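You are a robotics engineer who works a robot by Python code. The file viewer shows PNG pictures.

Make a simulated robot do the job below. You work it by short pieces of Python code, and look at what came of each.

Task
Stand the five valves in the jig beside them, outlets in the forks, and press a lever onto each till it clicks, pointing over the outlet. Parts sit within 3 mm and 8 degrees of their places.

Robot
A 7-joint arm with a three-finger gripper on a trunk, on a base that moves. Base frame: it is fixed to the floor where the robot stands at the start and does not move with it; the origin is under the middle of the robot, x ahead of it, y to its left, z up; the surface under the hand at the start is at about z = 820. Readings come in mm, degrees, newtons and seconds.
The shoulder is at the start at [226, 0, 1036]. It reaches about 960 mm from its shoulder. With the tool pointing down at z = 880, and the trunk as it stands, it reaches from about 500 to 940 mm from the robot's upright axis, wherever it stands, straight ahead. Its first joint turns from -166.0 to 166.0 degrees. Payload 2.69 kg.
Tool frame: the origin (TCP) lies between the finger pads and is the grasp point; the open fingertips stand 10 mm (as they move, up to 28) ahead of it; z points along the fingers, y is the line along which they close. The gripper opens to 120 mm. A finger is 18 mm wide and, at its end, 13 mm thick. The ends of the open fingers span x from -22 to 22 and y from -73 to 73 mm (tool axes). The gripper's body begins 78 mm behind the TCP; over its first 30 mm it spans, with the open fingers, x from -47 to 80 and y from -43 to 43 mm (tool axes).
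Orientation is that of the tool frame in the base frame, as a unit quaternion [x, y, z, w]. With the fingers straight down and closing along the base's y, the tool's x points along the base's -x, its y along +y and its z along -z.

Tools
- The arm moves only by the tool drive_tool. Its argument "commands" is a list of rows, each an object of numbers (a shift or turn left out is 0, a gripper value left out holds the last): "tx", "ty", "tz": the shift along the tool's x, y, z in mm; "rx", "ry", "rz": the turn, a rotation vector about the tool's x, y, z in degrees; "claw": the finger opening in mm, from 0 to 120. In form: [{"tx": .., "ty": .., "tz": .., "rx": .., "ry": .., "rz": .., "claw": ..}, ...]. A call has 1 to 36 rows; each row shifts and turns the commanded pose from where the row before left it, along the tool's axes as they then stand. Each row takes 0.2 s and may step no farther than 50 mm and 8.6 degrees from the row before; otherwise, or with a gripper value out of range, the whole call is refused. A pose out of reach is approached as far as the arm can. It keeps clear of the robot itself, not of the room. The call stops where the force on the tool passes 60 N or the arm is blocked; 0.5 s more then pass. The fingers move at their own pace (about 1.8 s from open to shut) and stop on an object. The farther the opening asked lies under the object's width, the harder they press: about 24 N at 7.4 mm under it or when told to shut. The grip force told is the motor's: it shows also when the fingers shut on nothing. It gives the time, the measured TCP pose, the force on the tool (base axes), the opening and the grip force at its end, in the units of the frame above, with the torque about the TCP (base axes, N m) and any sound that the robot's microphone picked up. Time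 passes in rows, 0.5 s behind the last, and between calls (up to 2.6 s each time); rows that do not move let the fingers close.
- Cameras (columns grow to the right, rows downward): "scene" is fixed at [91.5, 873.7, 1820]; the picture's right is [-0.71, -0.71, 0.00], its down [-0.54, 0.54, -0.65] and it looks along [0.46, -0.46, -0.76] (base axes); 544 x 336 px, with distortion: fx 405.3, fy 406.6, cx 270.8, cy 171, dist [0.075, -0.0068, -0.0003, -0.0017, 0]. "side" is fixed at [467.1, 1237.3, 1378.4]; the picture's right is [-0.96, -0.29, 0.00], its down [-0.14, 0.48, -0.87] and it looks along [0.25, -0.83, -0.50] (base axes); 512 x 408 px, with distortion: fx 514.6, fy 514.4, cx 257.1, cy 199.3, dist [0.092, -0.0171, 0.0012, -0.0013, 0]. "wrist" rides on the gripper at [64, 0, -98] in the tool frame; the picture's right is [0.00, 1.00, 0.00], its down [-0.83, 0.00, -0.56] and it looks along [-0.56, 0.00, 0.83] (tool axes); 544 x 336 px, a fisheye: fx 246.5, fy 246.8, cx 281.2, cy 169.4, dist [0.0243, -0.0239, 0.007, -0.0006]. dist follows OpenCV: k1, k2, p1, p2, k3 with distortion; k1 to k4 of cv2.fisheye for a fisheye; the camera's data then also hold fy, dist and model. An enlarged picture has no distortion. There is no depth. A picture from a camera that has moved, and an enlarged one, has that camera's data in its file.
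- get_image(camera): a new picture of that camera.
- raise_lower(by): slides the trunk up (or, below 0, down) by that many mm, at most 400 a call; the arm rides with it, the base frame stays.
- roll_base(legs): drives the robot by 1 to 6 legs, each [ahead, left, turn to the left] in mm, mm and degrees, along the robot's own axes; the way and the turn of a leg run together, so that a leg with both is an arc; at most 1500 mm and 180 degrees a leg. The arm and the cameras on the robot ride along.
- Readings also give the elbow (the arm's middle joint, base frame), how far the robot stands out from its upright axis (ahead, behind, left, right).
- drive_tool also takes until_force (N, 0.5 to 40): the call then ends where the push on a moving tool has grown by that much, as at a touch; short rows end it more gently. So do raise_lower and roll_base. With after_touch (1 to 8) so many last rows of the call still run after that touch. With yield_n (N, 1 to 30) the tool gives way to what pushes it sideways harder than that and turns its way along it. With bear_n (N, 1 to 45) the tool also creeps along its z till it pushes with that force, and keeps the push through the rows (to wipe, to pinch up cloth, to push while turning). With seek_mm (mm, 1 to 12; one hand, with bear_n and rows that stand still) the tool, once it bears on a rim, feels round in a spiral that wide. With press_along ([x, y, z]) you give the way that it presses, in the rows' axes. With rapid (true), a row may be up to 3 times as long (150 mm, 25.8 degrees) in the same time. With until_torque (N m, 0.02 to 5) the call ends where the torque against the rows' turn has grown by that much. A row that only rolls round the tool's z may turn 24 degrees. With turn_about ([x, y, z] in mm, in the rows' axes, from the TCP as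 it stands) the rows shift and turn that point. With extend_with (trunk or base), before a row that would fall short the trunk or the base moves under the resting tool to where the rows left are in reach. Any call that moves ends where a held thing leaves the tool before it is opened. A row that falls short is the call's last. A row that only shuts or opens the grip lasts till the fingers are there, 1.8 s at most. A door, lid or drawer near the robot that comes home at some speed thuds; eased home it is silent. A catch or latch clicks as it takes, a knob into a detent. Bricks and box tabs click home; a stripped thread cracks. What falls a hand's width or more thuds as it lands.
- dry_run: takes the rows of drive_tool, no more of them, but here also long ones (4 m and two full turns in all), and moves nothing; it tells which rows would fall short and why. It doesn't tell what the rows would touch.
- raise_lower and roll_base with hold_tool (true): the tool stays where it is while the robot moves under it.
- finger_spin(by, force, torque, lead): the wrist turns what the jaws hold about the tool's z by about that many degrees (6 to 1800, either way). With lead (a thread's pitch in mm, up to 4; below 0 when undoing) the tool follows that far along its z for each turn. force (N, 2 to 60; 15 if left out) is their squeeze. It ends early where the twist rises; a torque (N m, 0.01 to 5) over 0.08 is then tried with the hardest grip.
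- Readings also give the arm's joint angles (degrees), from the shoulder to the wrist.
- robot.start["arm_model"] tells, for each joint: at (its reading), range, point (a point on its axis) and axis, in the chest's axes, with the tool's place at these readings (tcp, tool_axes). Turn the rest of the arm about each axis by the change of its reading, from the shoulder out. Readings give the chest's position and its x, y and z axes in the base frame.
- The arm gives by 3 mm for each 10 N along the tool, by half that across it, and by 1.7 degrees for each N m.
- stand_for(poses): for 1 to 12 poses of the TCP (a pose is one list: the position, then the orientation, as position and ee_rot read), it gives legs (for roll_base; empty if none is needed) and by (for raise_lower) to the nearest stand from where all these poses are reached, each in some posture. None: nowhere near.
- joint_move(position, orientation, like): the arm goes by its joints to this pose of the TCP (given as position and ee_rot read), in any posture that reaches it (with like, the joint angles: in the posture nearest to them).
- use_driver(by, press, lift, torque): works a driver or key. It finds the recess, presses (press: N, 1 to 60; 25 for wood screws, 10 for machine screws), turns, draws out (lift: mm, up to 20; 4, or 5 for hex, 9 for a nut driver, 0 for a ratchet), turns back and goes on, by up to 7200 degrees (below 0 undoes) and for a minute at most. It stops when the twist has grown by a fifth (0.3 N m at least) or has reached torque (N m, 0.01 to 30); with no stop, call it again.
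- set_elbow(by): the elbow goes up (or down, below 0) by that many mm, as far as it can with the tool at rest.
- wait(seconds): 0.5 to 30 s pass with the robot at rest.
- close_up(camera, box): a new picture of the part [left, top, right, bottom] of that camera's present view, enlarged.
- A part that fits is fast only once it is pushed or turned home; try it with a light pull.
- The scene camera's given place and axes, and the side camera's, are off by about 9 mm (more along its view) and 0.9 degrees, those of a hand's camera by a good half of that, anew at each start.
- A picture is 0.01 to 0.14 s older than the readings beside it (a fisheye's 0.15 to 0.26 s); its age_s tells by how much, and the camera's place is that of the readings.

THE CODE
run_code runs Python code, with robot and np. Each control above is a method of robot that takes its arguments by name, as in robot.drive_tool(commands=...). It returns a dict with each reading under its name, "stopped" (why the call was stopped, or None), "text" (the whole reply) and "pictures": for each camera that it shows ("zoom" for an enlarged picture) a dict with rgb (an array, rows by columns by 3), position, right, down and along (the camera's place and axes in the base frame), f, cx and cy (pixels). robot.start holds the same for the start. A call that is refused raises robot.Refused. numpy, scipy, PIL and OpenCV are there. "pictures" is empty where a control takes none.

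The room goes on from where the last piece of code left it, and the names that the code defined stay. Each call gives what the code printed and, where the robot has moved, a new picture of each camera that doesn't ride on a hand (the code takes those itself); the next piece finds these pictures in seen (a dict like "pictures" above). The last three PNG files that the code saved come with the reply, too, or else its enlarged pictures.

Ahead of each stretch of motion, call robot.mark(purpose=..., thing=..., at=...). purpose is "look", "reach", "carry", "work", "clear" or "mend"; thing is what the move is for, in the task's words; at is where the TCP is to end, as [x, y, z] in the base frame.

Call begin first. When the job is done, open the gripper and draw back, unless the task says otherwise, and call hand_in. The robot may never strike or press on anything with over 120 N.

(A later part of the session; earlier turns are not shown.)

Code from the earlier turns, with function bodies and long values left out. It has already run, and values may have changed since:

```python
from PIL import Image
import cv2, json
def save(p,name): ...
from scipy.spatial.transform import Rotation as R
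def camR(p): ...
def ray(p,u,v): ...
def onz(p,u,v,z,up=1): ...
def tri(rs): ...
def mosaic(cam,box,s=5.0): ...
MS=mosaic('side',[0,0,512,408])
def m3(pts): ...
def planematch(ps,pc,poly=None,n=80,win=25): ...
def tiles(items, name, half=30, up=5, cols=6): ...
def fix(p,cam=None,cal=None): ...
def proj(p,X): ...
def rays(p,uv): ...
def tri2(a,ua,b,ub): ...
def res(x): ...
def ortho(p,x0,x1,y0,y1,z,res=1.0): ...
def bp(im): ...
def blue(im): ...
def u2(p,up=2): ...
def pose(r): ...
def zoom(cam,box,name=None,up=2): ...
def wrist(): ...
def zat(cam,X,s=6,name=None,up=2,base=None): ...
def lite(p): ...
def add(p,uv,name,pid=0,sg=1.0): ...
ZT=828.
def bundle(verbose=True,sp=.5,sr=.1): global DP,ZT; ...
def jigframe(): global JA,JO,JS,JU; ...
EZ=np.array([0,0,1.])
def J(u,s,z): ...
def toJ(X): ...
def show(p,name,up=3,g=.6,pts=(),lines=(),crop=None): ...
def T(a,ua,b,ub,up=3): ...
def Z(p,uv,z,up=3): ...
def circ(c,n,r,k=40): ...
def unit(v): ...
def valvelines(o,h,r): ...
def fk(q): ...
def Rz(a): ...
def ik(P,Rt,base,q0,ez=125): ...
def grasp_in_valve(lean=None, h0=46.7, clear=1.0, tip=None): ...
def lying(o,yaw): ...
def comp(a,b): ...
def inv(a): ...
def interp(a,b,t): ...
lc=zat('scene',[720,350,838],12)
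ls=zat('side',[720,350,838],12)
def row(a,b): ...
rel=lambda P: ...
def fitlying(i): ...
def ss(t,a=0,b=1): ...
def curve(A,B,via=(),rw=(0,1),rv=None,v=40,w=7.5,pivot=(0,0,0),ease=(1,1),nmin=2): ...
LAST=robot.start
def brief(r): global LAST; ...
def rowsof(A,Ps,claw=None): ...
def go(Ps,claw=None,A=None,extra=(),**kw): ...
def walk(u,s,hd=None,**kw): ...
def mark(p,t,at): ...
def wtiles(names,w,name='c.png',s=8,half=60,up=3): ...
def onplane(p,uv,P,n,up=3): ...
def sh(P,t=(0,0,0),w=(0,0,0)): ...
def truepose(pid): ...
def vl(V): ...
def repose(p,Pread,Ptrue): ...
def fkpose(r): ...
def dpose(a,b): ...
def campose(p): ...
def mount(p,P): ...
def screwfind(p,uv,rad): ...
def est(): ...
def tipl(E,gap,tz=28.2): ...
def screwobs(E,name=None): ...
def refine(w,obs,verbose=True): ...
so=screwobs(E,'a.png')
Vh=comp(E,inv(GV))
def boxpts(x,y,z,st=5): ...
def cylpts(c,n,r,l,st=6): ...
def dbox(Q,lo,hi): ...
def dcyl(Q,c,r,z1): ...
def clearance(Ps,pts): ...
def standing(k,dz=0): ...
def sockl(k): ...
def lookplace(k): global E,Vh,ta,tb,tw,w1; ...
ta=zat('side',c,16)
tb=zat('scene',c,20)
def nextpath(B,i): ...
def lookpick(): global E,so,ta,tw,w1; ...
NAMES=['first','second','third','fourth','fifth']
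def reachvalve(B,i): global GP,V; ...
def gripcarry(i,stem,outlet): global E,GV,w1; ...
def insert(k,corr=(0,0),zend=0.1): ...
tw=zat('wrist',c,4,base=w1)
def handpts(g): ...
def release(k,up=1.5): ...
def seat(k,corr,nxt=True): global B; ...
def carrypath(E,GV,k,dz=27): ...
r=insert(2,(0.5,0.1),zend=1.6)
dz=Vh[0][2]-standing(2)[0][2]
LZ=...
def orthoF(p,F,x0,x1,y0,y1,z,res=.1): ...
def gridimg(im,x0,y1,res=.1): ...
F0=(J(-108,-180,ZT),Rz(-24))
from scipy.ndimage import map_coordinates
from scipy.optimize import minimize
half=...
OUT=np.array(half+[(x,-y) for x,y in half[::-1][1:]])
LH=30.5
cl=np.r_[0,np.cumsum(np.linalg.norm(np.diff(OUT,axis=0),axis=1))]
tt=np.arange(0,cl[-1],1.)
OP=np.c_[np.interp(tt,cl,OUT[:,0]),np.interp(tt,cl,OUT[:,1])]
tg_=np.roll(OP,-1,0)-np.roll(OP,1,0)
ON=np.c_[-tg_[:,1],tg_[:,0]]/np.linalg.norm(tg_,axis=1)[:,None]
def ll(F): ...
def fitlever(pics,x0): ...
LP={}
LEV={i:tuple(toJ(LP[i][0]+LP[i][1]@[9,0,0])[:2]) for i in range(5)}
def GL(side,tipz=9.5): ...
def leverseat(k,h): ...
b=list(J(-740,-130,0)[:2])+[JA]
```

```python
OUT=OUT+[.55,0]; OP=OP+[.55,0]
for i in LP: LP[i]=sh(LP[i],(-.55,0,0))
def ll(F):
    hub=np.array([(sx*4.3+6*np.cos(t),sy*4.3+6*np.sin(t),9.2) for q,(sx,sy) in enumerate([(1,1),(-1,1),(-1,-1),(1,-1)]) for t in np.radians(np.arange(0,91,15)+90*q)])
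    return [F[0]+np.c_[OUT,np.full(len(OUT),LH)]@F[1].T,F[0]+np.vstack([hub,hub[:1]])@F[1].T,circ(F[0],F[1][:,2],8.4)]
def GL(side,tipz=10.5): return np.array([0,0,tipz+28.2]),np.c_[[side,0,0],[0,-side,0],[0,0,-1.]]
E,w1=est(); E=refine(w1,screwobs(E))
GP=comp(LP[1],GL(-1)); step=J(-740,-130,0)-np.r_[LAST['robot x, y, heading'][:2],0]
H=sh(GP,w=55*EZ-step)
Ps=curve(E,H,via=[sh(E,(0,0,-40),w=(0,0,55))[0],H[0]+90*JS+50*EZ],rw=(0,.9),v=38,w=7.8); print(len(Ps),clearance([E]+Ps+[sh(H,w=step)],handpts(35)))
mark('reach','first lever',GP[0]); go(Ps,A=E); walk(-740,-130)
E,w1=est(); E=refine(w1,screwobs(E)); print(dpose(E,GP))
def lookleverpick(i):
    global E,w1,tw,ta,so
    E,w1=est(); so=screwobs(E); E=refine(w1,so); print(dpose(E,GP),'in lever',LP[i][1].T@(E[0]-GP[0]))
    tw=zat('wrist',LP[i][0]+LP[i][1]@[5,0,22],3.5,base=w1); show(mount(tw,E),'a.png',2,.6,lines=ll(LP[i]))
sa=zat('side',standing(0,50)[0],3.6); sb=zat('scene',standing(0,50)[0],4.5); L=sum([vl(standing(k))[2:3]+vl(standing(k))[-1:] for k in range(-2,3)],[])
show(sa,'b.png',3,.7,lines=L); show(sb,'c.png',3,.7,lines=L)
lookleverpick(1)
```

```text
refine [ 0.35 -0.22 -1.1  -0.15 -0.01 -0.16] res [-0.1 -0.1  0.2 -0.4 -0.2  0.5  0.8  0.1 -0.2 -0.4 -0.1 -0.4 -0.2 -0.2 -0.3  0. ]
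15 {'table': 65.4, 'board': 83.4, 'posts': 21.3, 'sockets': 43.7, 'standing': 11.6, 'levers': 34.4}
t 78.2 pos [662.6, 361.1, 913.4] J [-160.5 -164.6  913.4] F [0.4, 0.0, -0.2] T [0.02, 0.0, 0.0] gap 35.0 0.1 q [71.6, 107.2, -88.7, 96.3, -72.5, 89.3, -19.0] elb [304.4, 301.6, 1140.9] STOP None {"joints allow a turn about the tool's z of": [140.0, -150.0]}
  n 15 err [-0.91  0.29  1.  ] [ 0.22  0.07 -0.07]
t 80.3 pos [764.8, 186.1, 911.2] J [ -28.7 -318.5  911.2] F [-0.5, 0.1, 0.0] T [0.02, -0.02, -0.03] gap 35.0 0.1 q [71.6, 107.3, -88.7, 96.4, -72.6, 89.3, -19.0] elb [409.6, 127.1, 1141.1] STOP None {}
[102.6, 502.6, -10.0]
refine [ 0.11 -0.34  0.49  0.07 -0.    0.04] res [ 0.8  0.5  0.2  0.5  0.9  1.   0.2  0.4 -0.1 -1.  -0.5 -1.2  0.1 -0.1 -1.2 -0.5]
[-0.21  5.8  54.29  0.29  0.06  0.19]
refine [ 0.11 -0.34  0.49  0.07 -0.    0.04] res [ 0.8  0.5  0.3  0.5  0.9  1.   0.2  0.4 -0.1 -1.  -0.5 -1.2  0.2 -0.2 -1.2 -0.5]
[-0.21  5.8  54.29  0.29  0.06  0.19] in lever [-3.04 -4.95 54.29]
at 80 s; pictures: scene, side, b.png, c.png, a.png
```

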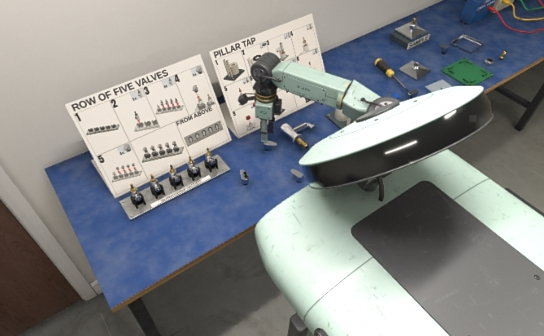

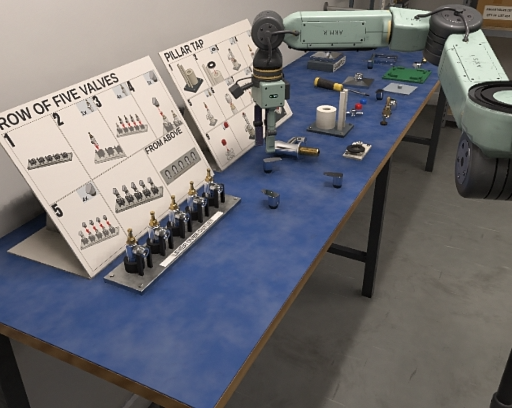

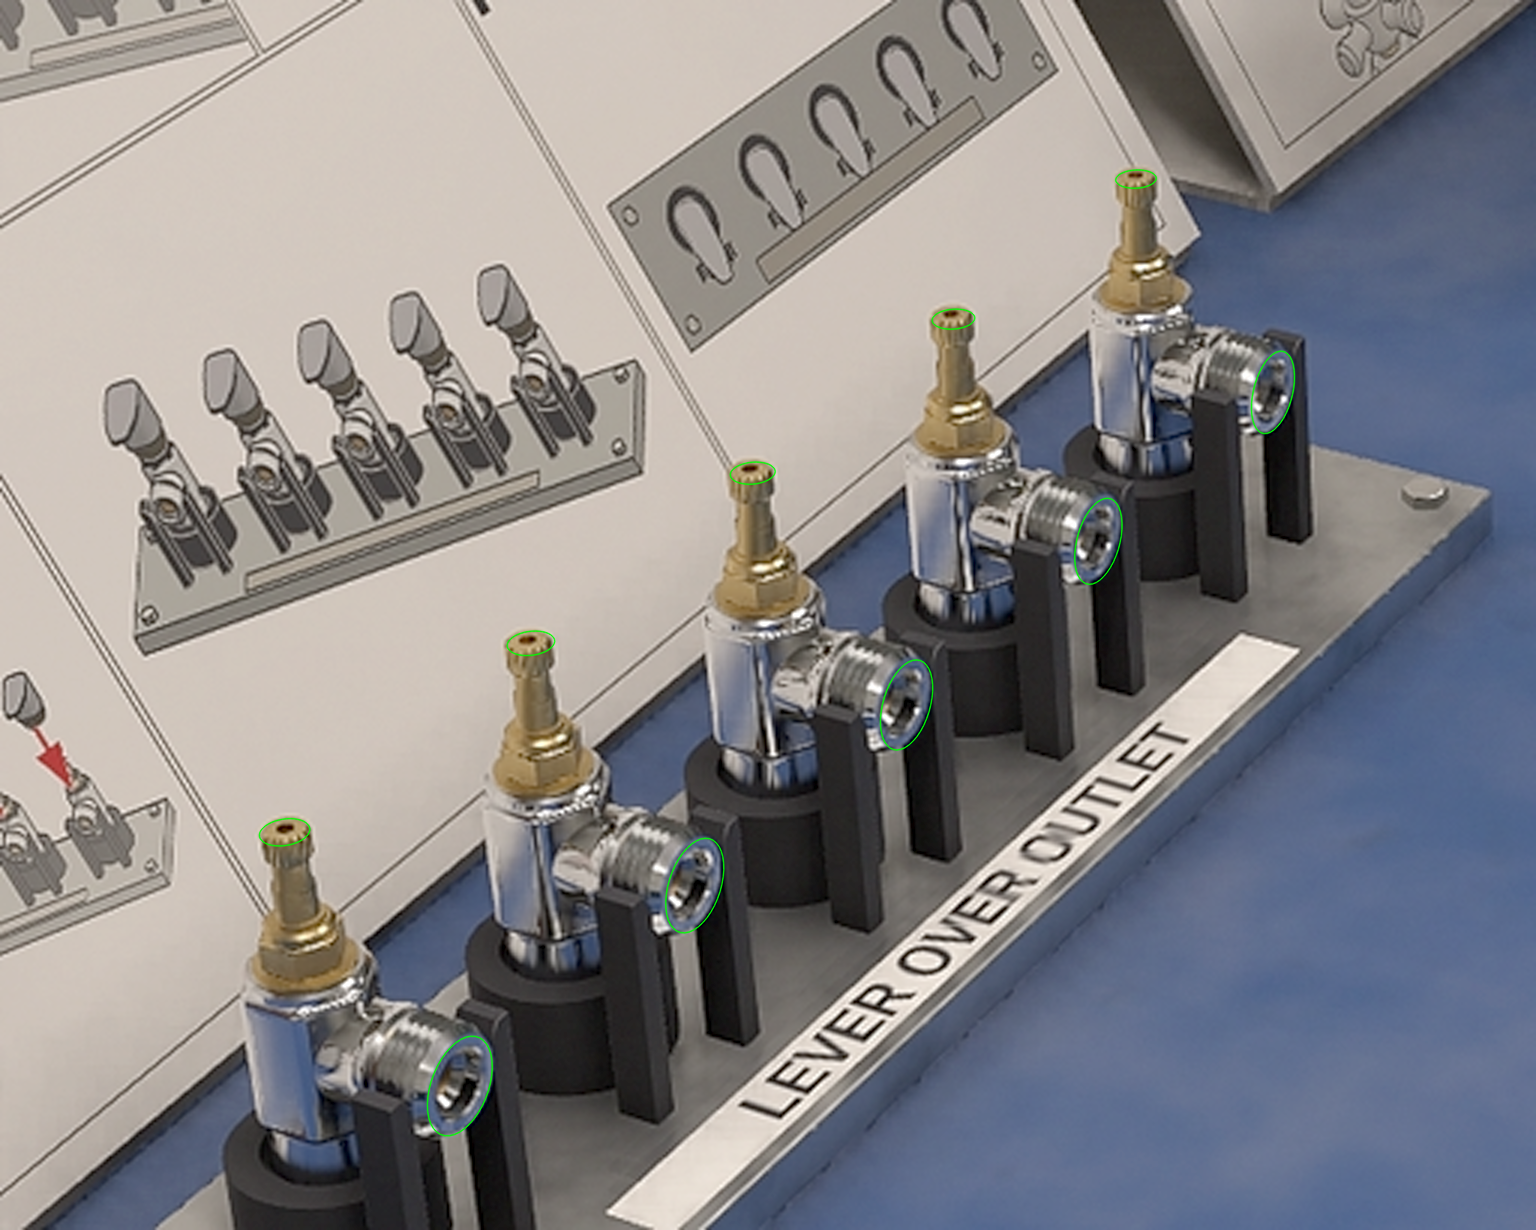

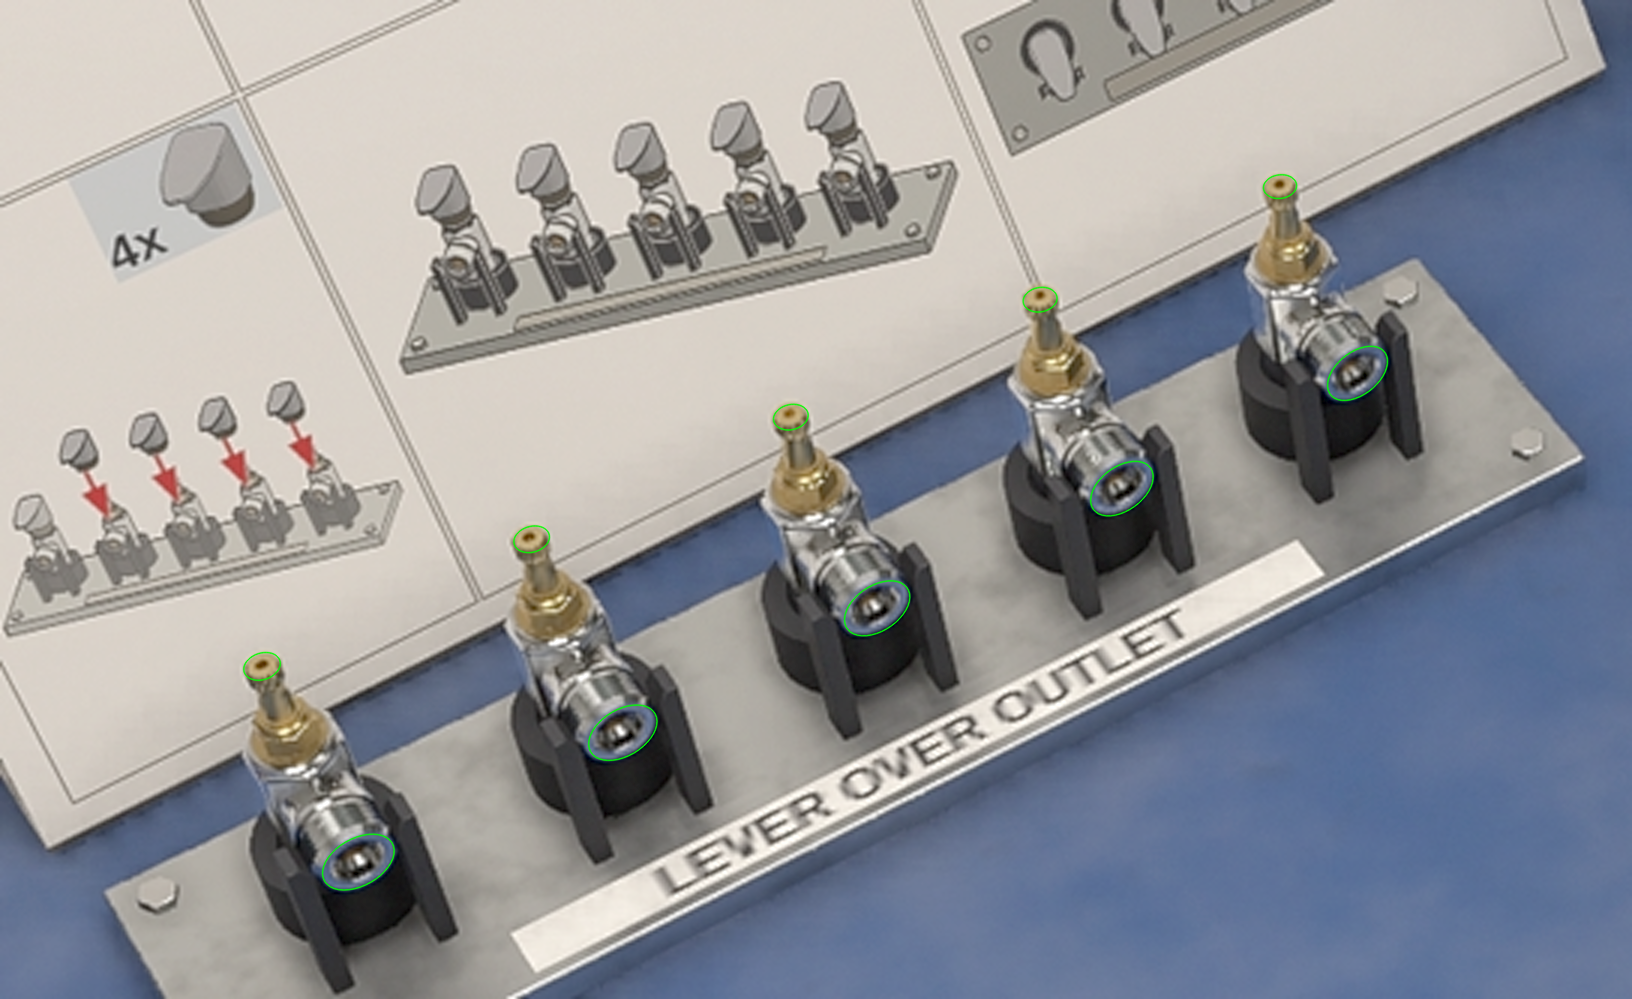

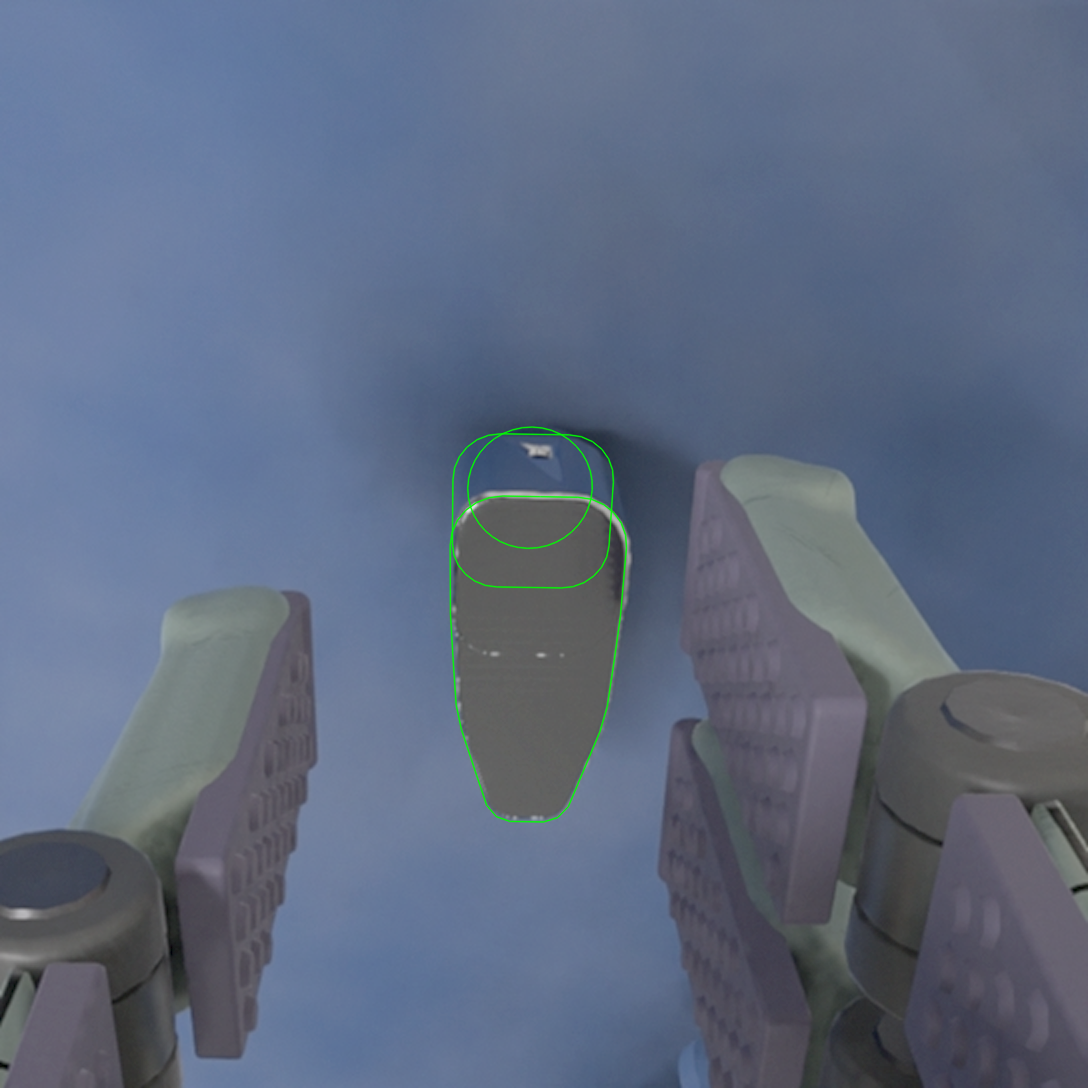

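```python
X_,e=T(sa,[(286,828),(528,640),(751,470),(951,315),(1135,176)],sb,[(261,664),(529,538),(789,414),(1039,296),(1279,184)]); print(np.c_[toJ(X_),e])
STEM=dict(zip([2,1,0,-1,-2],X_))
def griplever(i):
    global E,GLv
    LEV.pop(i,None)
    r=go(curve(E,GP,via=[GP[0]+40*EZ,GP[0]+30*EZ],v=18)+[GP],A=E,extra=[{'claw':0}])
    lookleverpick(i); GLv=comp(inv(LP[i]),E)
griplever(1)
show(zat('side',LP[1][0]+20*EZ,12),'b.png',2,.6,lines=ll(LP[1]));
```

```text
[[   9.51  124.19  908.09   -0.21]
 [   9.89   62.53  907.89    0.2 ]
 [  10.16    0.04  907.75   -0.19]
 [  10.39  -62.28  907.73    0.02]
 [  10.03 -124.22  907.73   -0.08]]
t 82.5 pos [765.9, 179.7, 858.2] J [ -26.5 -324.6  858.2] F [0.4, -0.5, -0.8] T [0.04, -0.01, 0.01] gap 21.3 23.6 q [71.7, 103.5, -93.2, 98.1, -77.3, 84.8, -18.4] elb [409.9, 121.1, 1117.9] STOP None {'mean force': [-0.44, 0.09, 0.04], "joints allow a turn about the tool's z of": [200.0, -150.0]}
  n 8 err [ 0.78 -0.25  0.8 ] [-0.26 -0.32  0.04]
refine [-0.25 -0.4  -0.77  0.1  -0.01  0.18] res [ 0.7  0.1  0.  -0.1  1.1  0.9  0.1  0.4 -0.2 -0.8 -0.5 -1.2  0.2  0.1 -1.1 -0.2]
[ 0.52 -0.66  0.02 -0.16 -0.33  0.22] in lever [-0.07  0.84  0.02]
at 83 s; pictures: scene, side, a.png, b.png
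```

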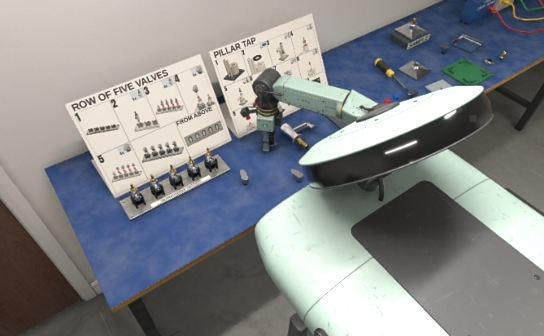

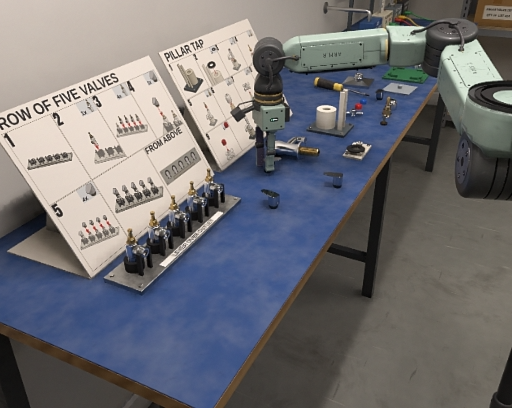

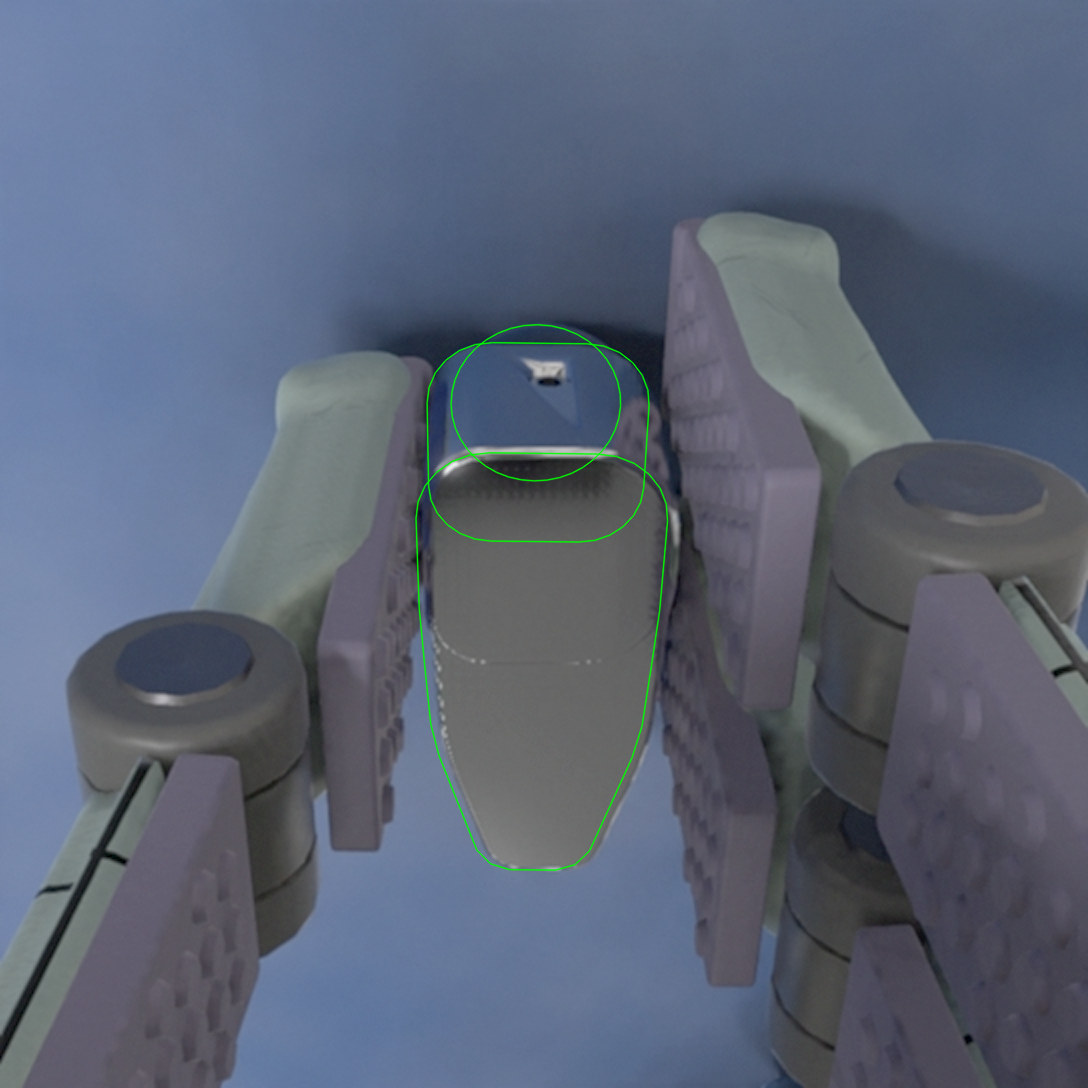

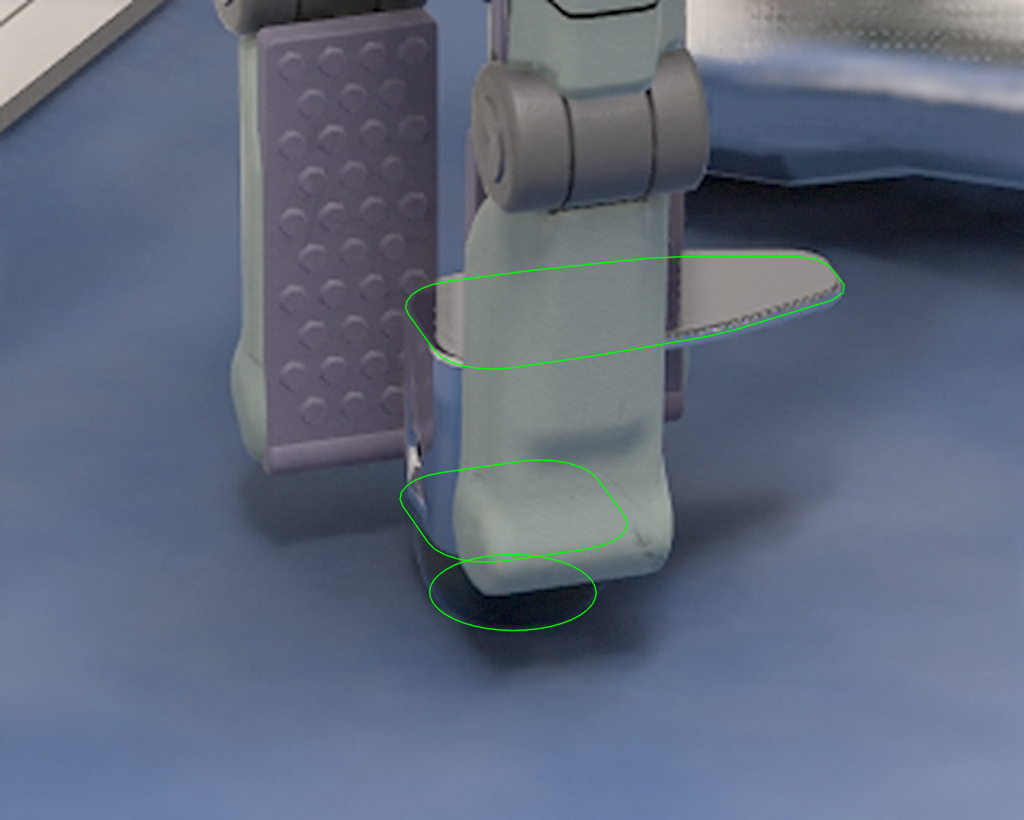

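```python
LPTS=np.vstack([cylpts((0,0,0),(0,0,1),11,30.5),boxpts((10,34),(-10,10),(27,30.5))])
def squareup(GLv,dx=0):
    o,Rl=inv(GLv); o=o+Rl@[dx,0,0]; o[1]=0; z=unit(Rl[:,2]*[1,0,1]); x=unit(Rl[:,0]*[1,0,1]); y=unit(np.cross(z,x)); return inv((o,np.c_[np.cross(y,z),y,z]))
def onstem(k,h): return STEM[k]+h*EZ,Rz(JA+180)
def looklever(k):
    global E,w1,tw,ta,tb,so,Lh
    E,w1=est(); so=screwobs(E); E=refine(w1,so); Lh=comp(E,inv(GLv)); print('lever-stem u,s,z',toJ(Lh[0])-toJ(STEM[k]),dpose(Lh,onstem(k,0))[3:])
    L=ll(Lh)+[circ(STEM[k],EZ,3.3),circ(STEM[k]-25*EZ,EZ,8.3)]
    tw=zat('wrist',STEM[k]+5*EZ,4,base=w1); show(mount(tw,E),'a.png',2,.6,lines=L)
    ta=zat('side',STEM[k]+5*EZ,8); show(ta,'b.png',2,.6,lines=L)
    tb=zat('scene',STEM[k]+5*EZ,10); show(tb,'c.png',2,.6,lines=L)
def carrylever(n,k,turn=None,h=5):
    B=comp(onstem(k,h),GLv); pv=inv(GLv)[0]; a=E[0]+E[1]@pv; b=STEM[k]; rv=None
    if turn is not None:
        D=B[1]@E[1].T; ang=np.degrees(np.arctan2(D[1,0],D[0,0])); ang+=360*round((turn-ang)/360); rest=R.from_matrix(D@Rz(-ang)).as_rotvec(); E1=E[1]; print('turn',ang)
        rv=lambda q:R.from_rotvec(q*rest).as_matrix()@Rz(q*ang)@E1
    Ps=curve(E,B,via=[np.r_[a[:2],max(a[2],ZT+150)],np.r_[b[:2],ZT+140]-25*JU,np.r_[b[:2],ZT+125]],pivot=pv,rw=(0,.85) if turn is None else (0,1),rv=rv,v=45,w=8.3)
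    c1,c2=clearance([sh(E,w=(0,0,8))]+Ps[2:],handpts(22)),clearance([sh(E,w=(0,0,8))]+Ps[2:],(LPTS-GLv[0])@GLv[1]); print(c1,c2); assert min(*c1.values(),*c2.values())>3.5
    mark('carry',NAMES[n]+' lever',comp(onstem(k,0),GLv)[0]); go(Ps,A=E); looklever(k)
GLv=squareup(GLv,-0.1); print(inv(GLv)); carrylever(0,2)
```

```text
(array([-0.09,  0.  , 38.72]), array([[-1., -0.,  0.],
       [ 0.,  1.,  0.],
       [-0.,  0., -1.]]))
{'table': 38.9, 'board': 76.2, 'posts': 50.7, 'sockets': 75.8, 'standing': 17.2, 'levers': 79.2} {'table': 28.6, 'board': 81.7, 'posts': 41.6, 'sockets': 65.4, 'standing': 8.6, 'levers': 79.8}
t 85.7 pos [883.7, 615.0, 950.9] J [ 11.8 124.7 950.9] F [1.0, -0.3, 0.3] T [0.0, -0.01, 0.04] gap 21.3 23.4 q [15.7, 109.8, -90.7, 78.9, -70.3, 93.0, 64.2] elb [643.9, 346.0, 1157.2] STOP None {"joints allow a turn about the tool's z of": [110.0, -230.0]}
  n 14 err [ 2.4   0.07 -0.91] [ 0.16  0.28 -0.4 ]
refine [ 0.58 -0.18  0.3   0.06 -0.07  0.02] res [ 0.2 -0.1  0.4 -0.8  0.4  0.7 -1.   0.1]
lever-stem u,s,z [2.78 0.55 4.39] [ 0.22  0.21 -0.37]
at 86 s; pictures: scene, side, a.png, b.png, c.png
```

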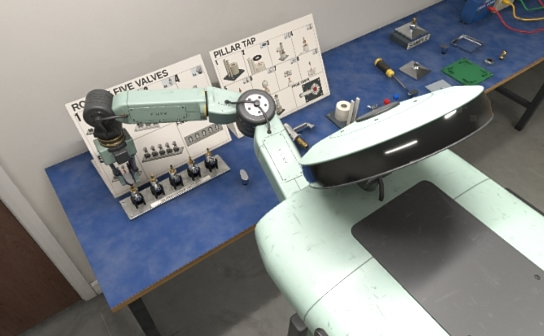

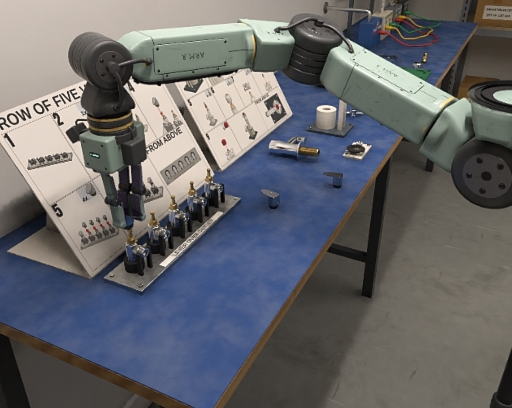

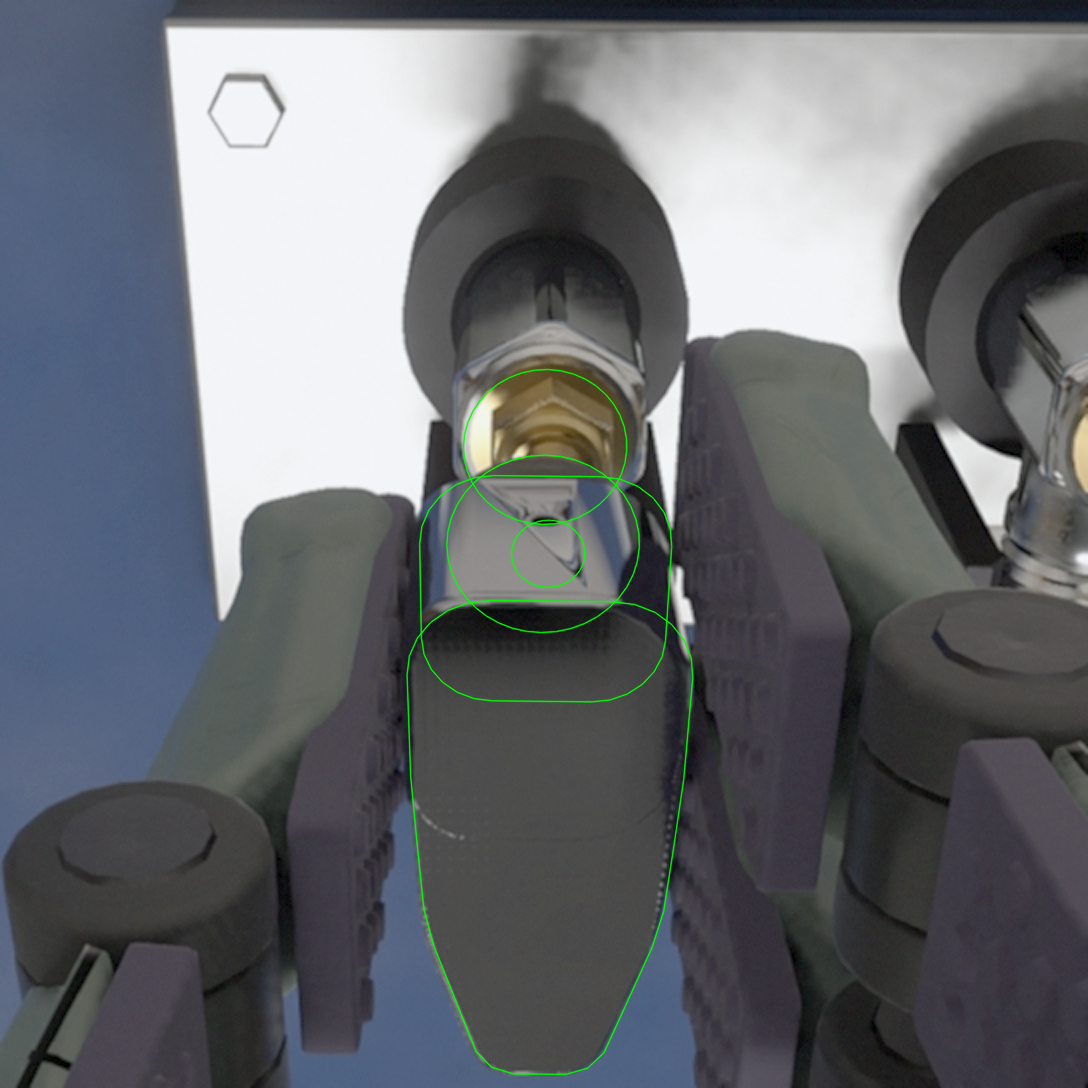

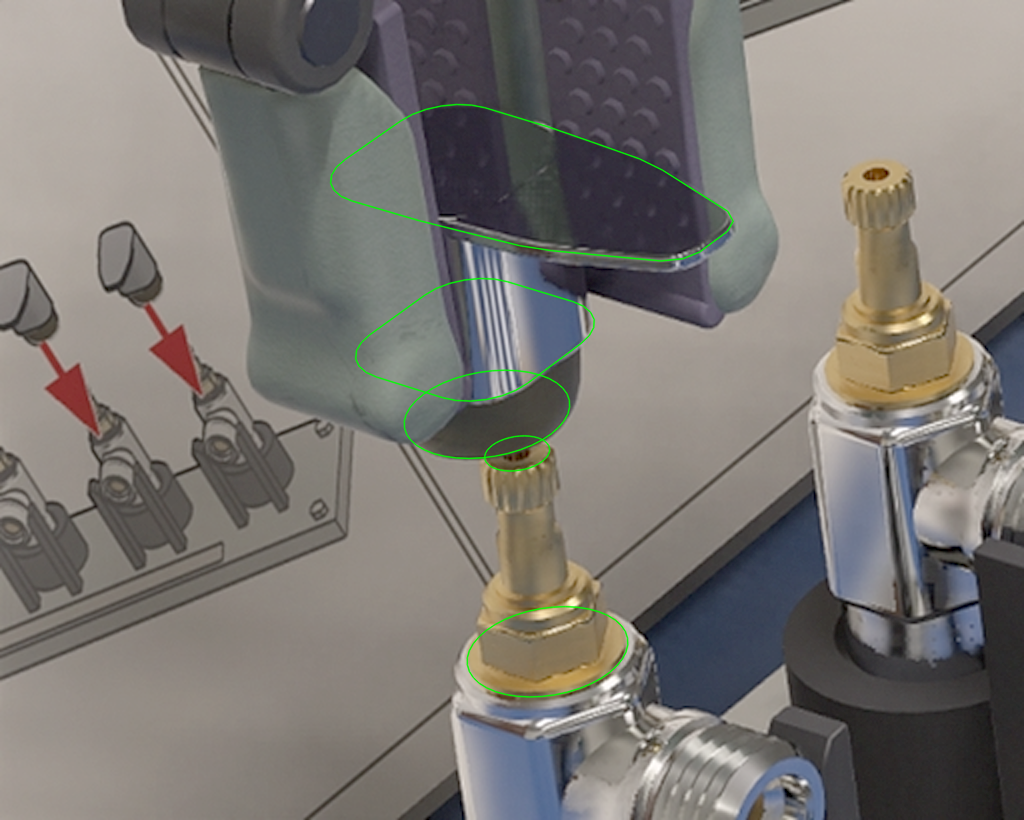

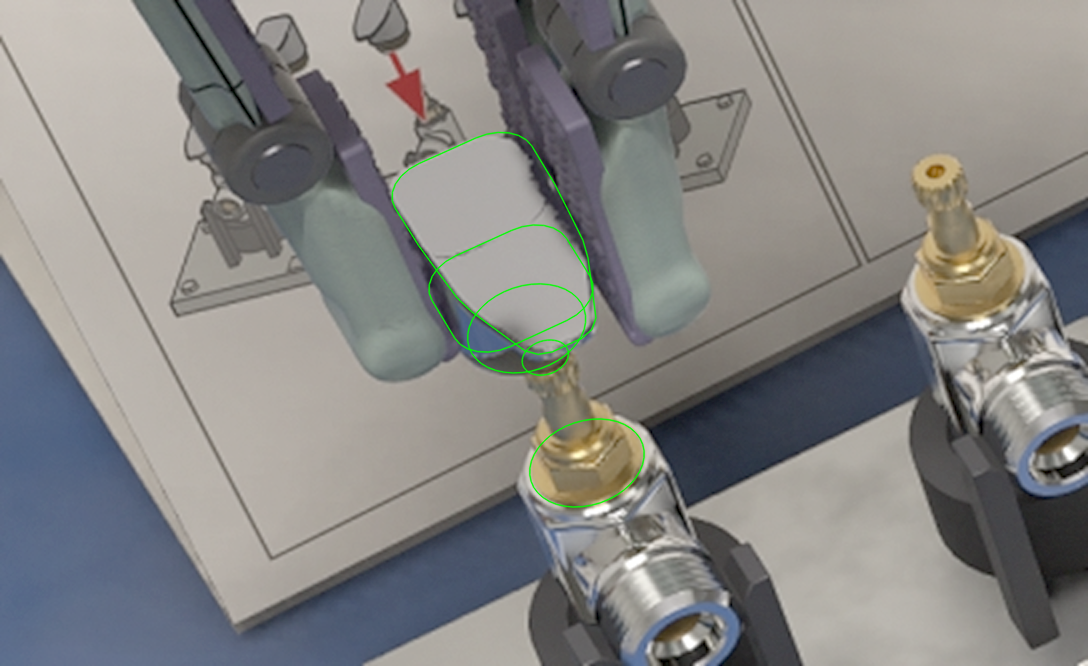

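```python
def centre(k,corr=(0,0),h=1.3):
    g=comp(inv(sh(Lh,w=corr[0]*JU+corr[1]*JS)),E); B=comp(onstem(k,h),g)
    go([interp(E,B,.65),B],A=E); looklever(k)
centre(2,(-0.5,0.1))
```

```text
t 86.4 pos [881.5, 614.4, 949.0] J [  9.8 123.7 949. ] F [0.2, -0.3, 0.9] T [0.0, -0.01, 0.05] gap 21.3 23.5 q [16.0, 109.8, -90.8, 80.1, -70.7, 92.6, 64.4] elb [641.3, 342.2, 1155.8] STOP None {"joints allow a turn about the tool's z of": [110.0, -230.0]}
  n 2 err [-0.28 -0.35  0.89] [-0.22 -0.03  0.29]
refine [ 0.17  0.25 -0.6  -0.01 -0.02 -0.04] res [ 0.5 -0.2  0.5 -0.3  0.5  0.4 -1.4 -0.1]
lever-stem u,s,z [ 0.48 -0.35  1.59] [-0.22 -0.05  0.24]
at 86 s; pictures: scene, side, a.png, b.png, c.png
```

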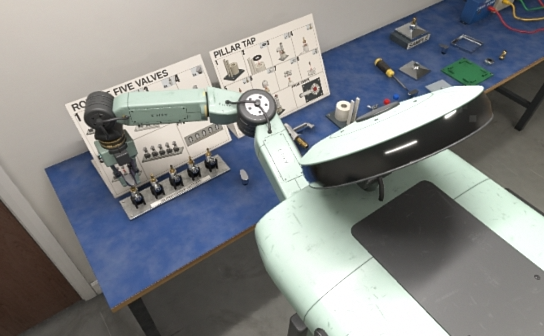

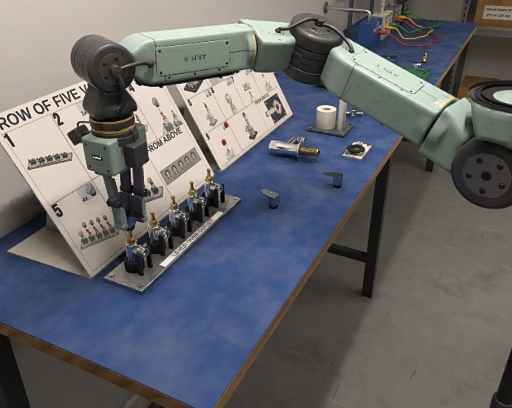

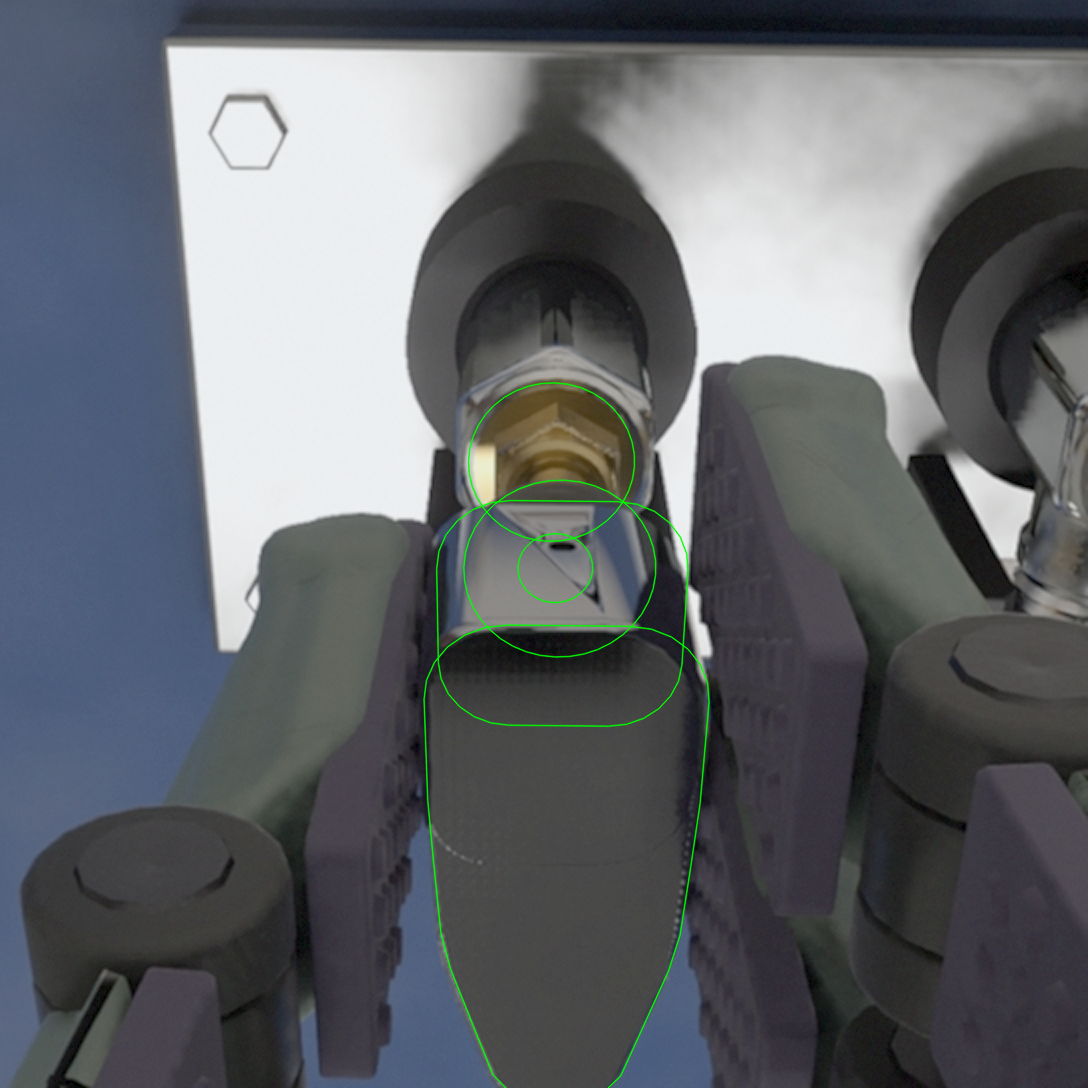

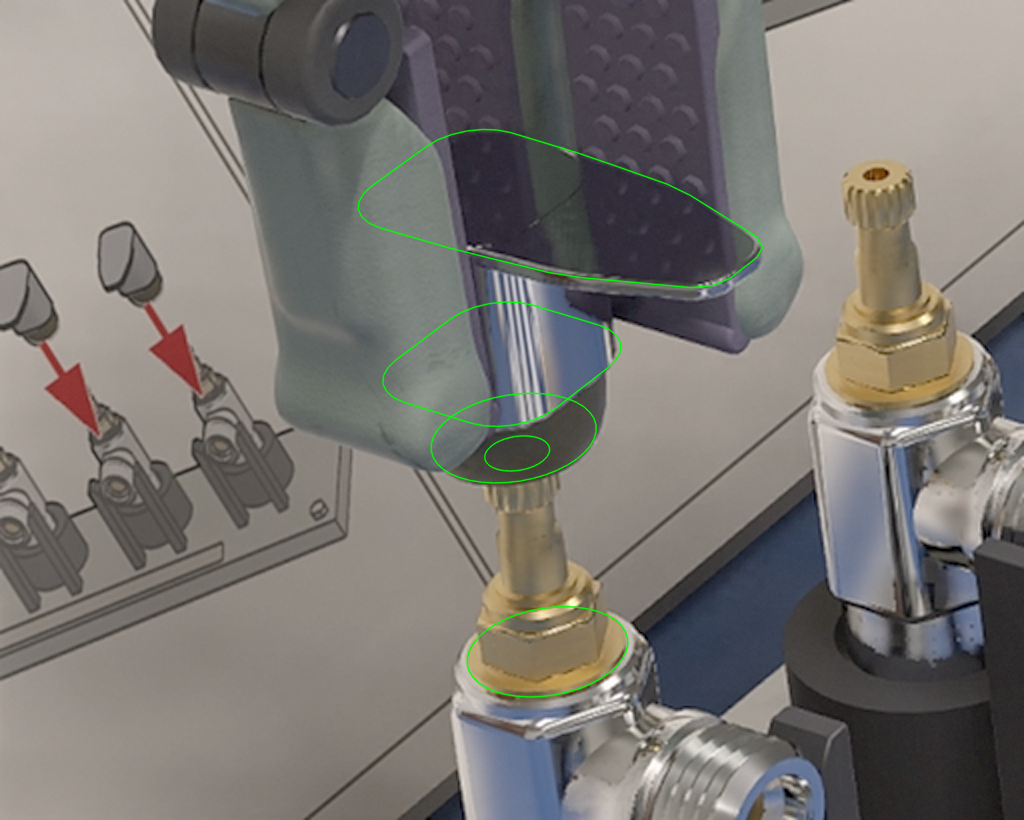

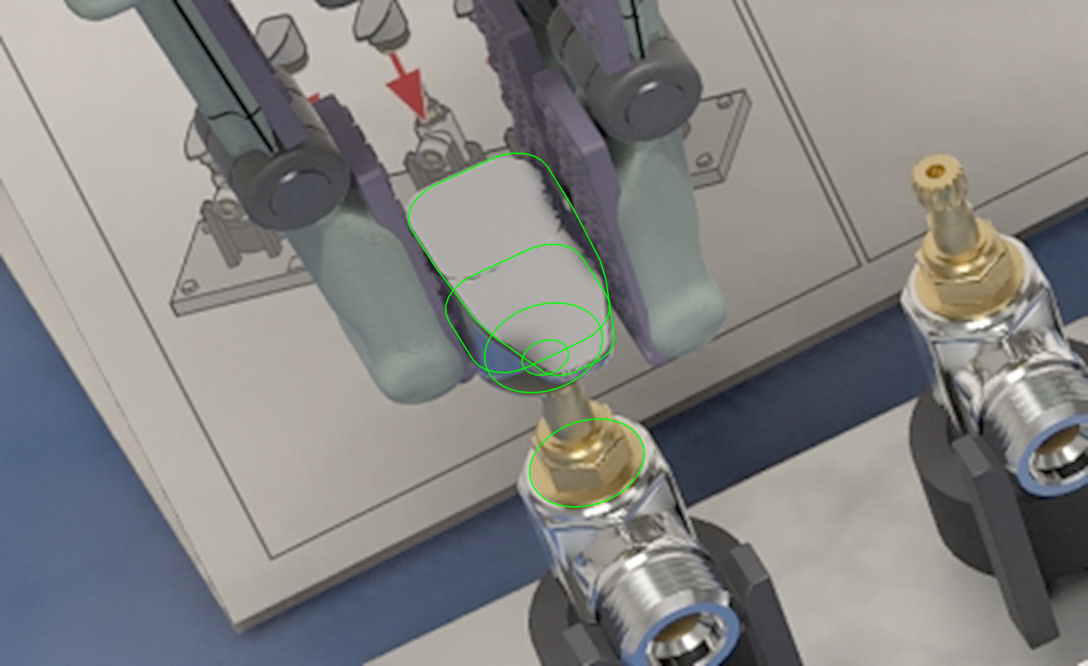

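```python
mark('work','first lever',comp(onstem(2,-17),GLv)[0])
r=go([sh(E,w=-0.15*JU-z*EZ) for z in [1.2,2.5,4]+list(np.arange(6,23,2))],A=E,until_force=8)
print(r['text']); looklever(2)
```

```text
t 89.1 pos [881.0, 615.7, 925.9] J [  9.  124.9 925.9] F [-0.4, -0.2, -0.7] T [0.02, 0.01, -0.01] gap 21.3 23.8 q [16.2, 108.3, -92.0, 81.4, -71.9, 90.8, 65.0] elb [645.1, 341.7, 1146.1] STOP None {"joints allow a turn about the tool's z of": [110.0, -240.0]}
  n 12 err [-0.53  1.03 -0.5 ] [0.01 0.02 0.04]
time_s: 89.1
position: [881.0, 615.7, 925.9]
ee_rot: [0.996, -0.087, 0.002, 0.002]
ft_force: [-0.4, -0.2, -0.7]
ft_torque: [0.02, 0.01, -0.01]
finger_gap: 21.3
grip_force: 23.8
joint angles: [16.2, 108.3, -92.0, 81.4, -71.9, 90.8, 65.0]
elbow: [645.1, 341.7, 1146.1]
joints allow a turn about the tool's z of: [110.0, -240.0]
trunk travel left (down, up): [-611.0, 2.0]
robot x, y, heading: [102.8, 502.2, -10.0]
stands out: [835.0, 306.0, 306.0, 306.0]
chest position: [224.2, 477.4, 1034.4]
chest axes: [[0.9847, -0.1741, -0.0001], [0.1741, 0.9847, 0.0], [0.0001, 0.0, 1.0]]
refine [ 0.73 -0.62  0.87  0.05 -0.02 -0.1 ] res [ 0.6 -0.1  0.1 -0.2  0.5  0.5 -1.2 -0.1]
lever-stem u,s,z [  0.45   0.13 -20.03] [-0.16 -0.06  0.19]
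at 89 s; pictures: scene, side, a.png, b.png, c.png
```

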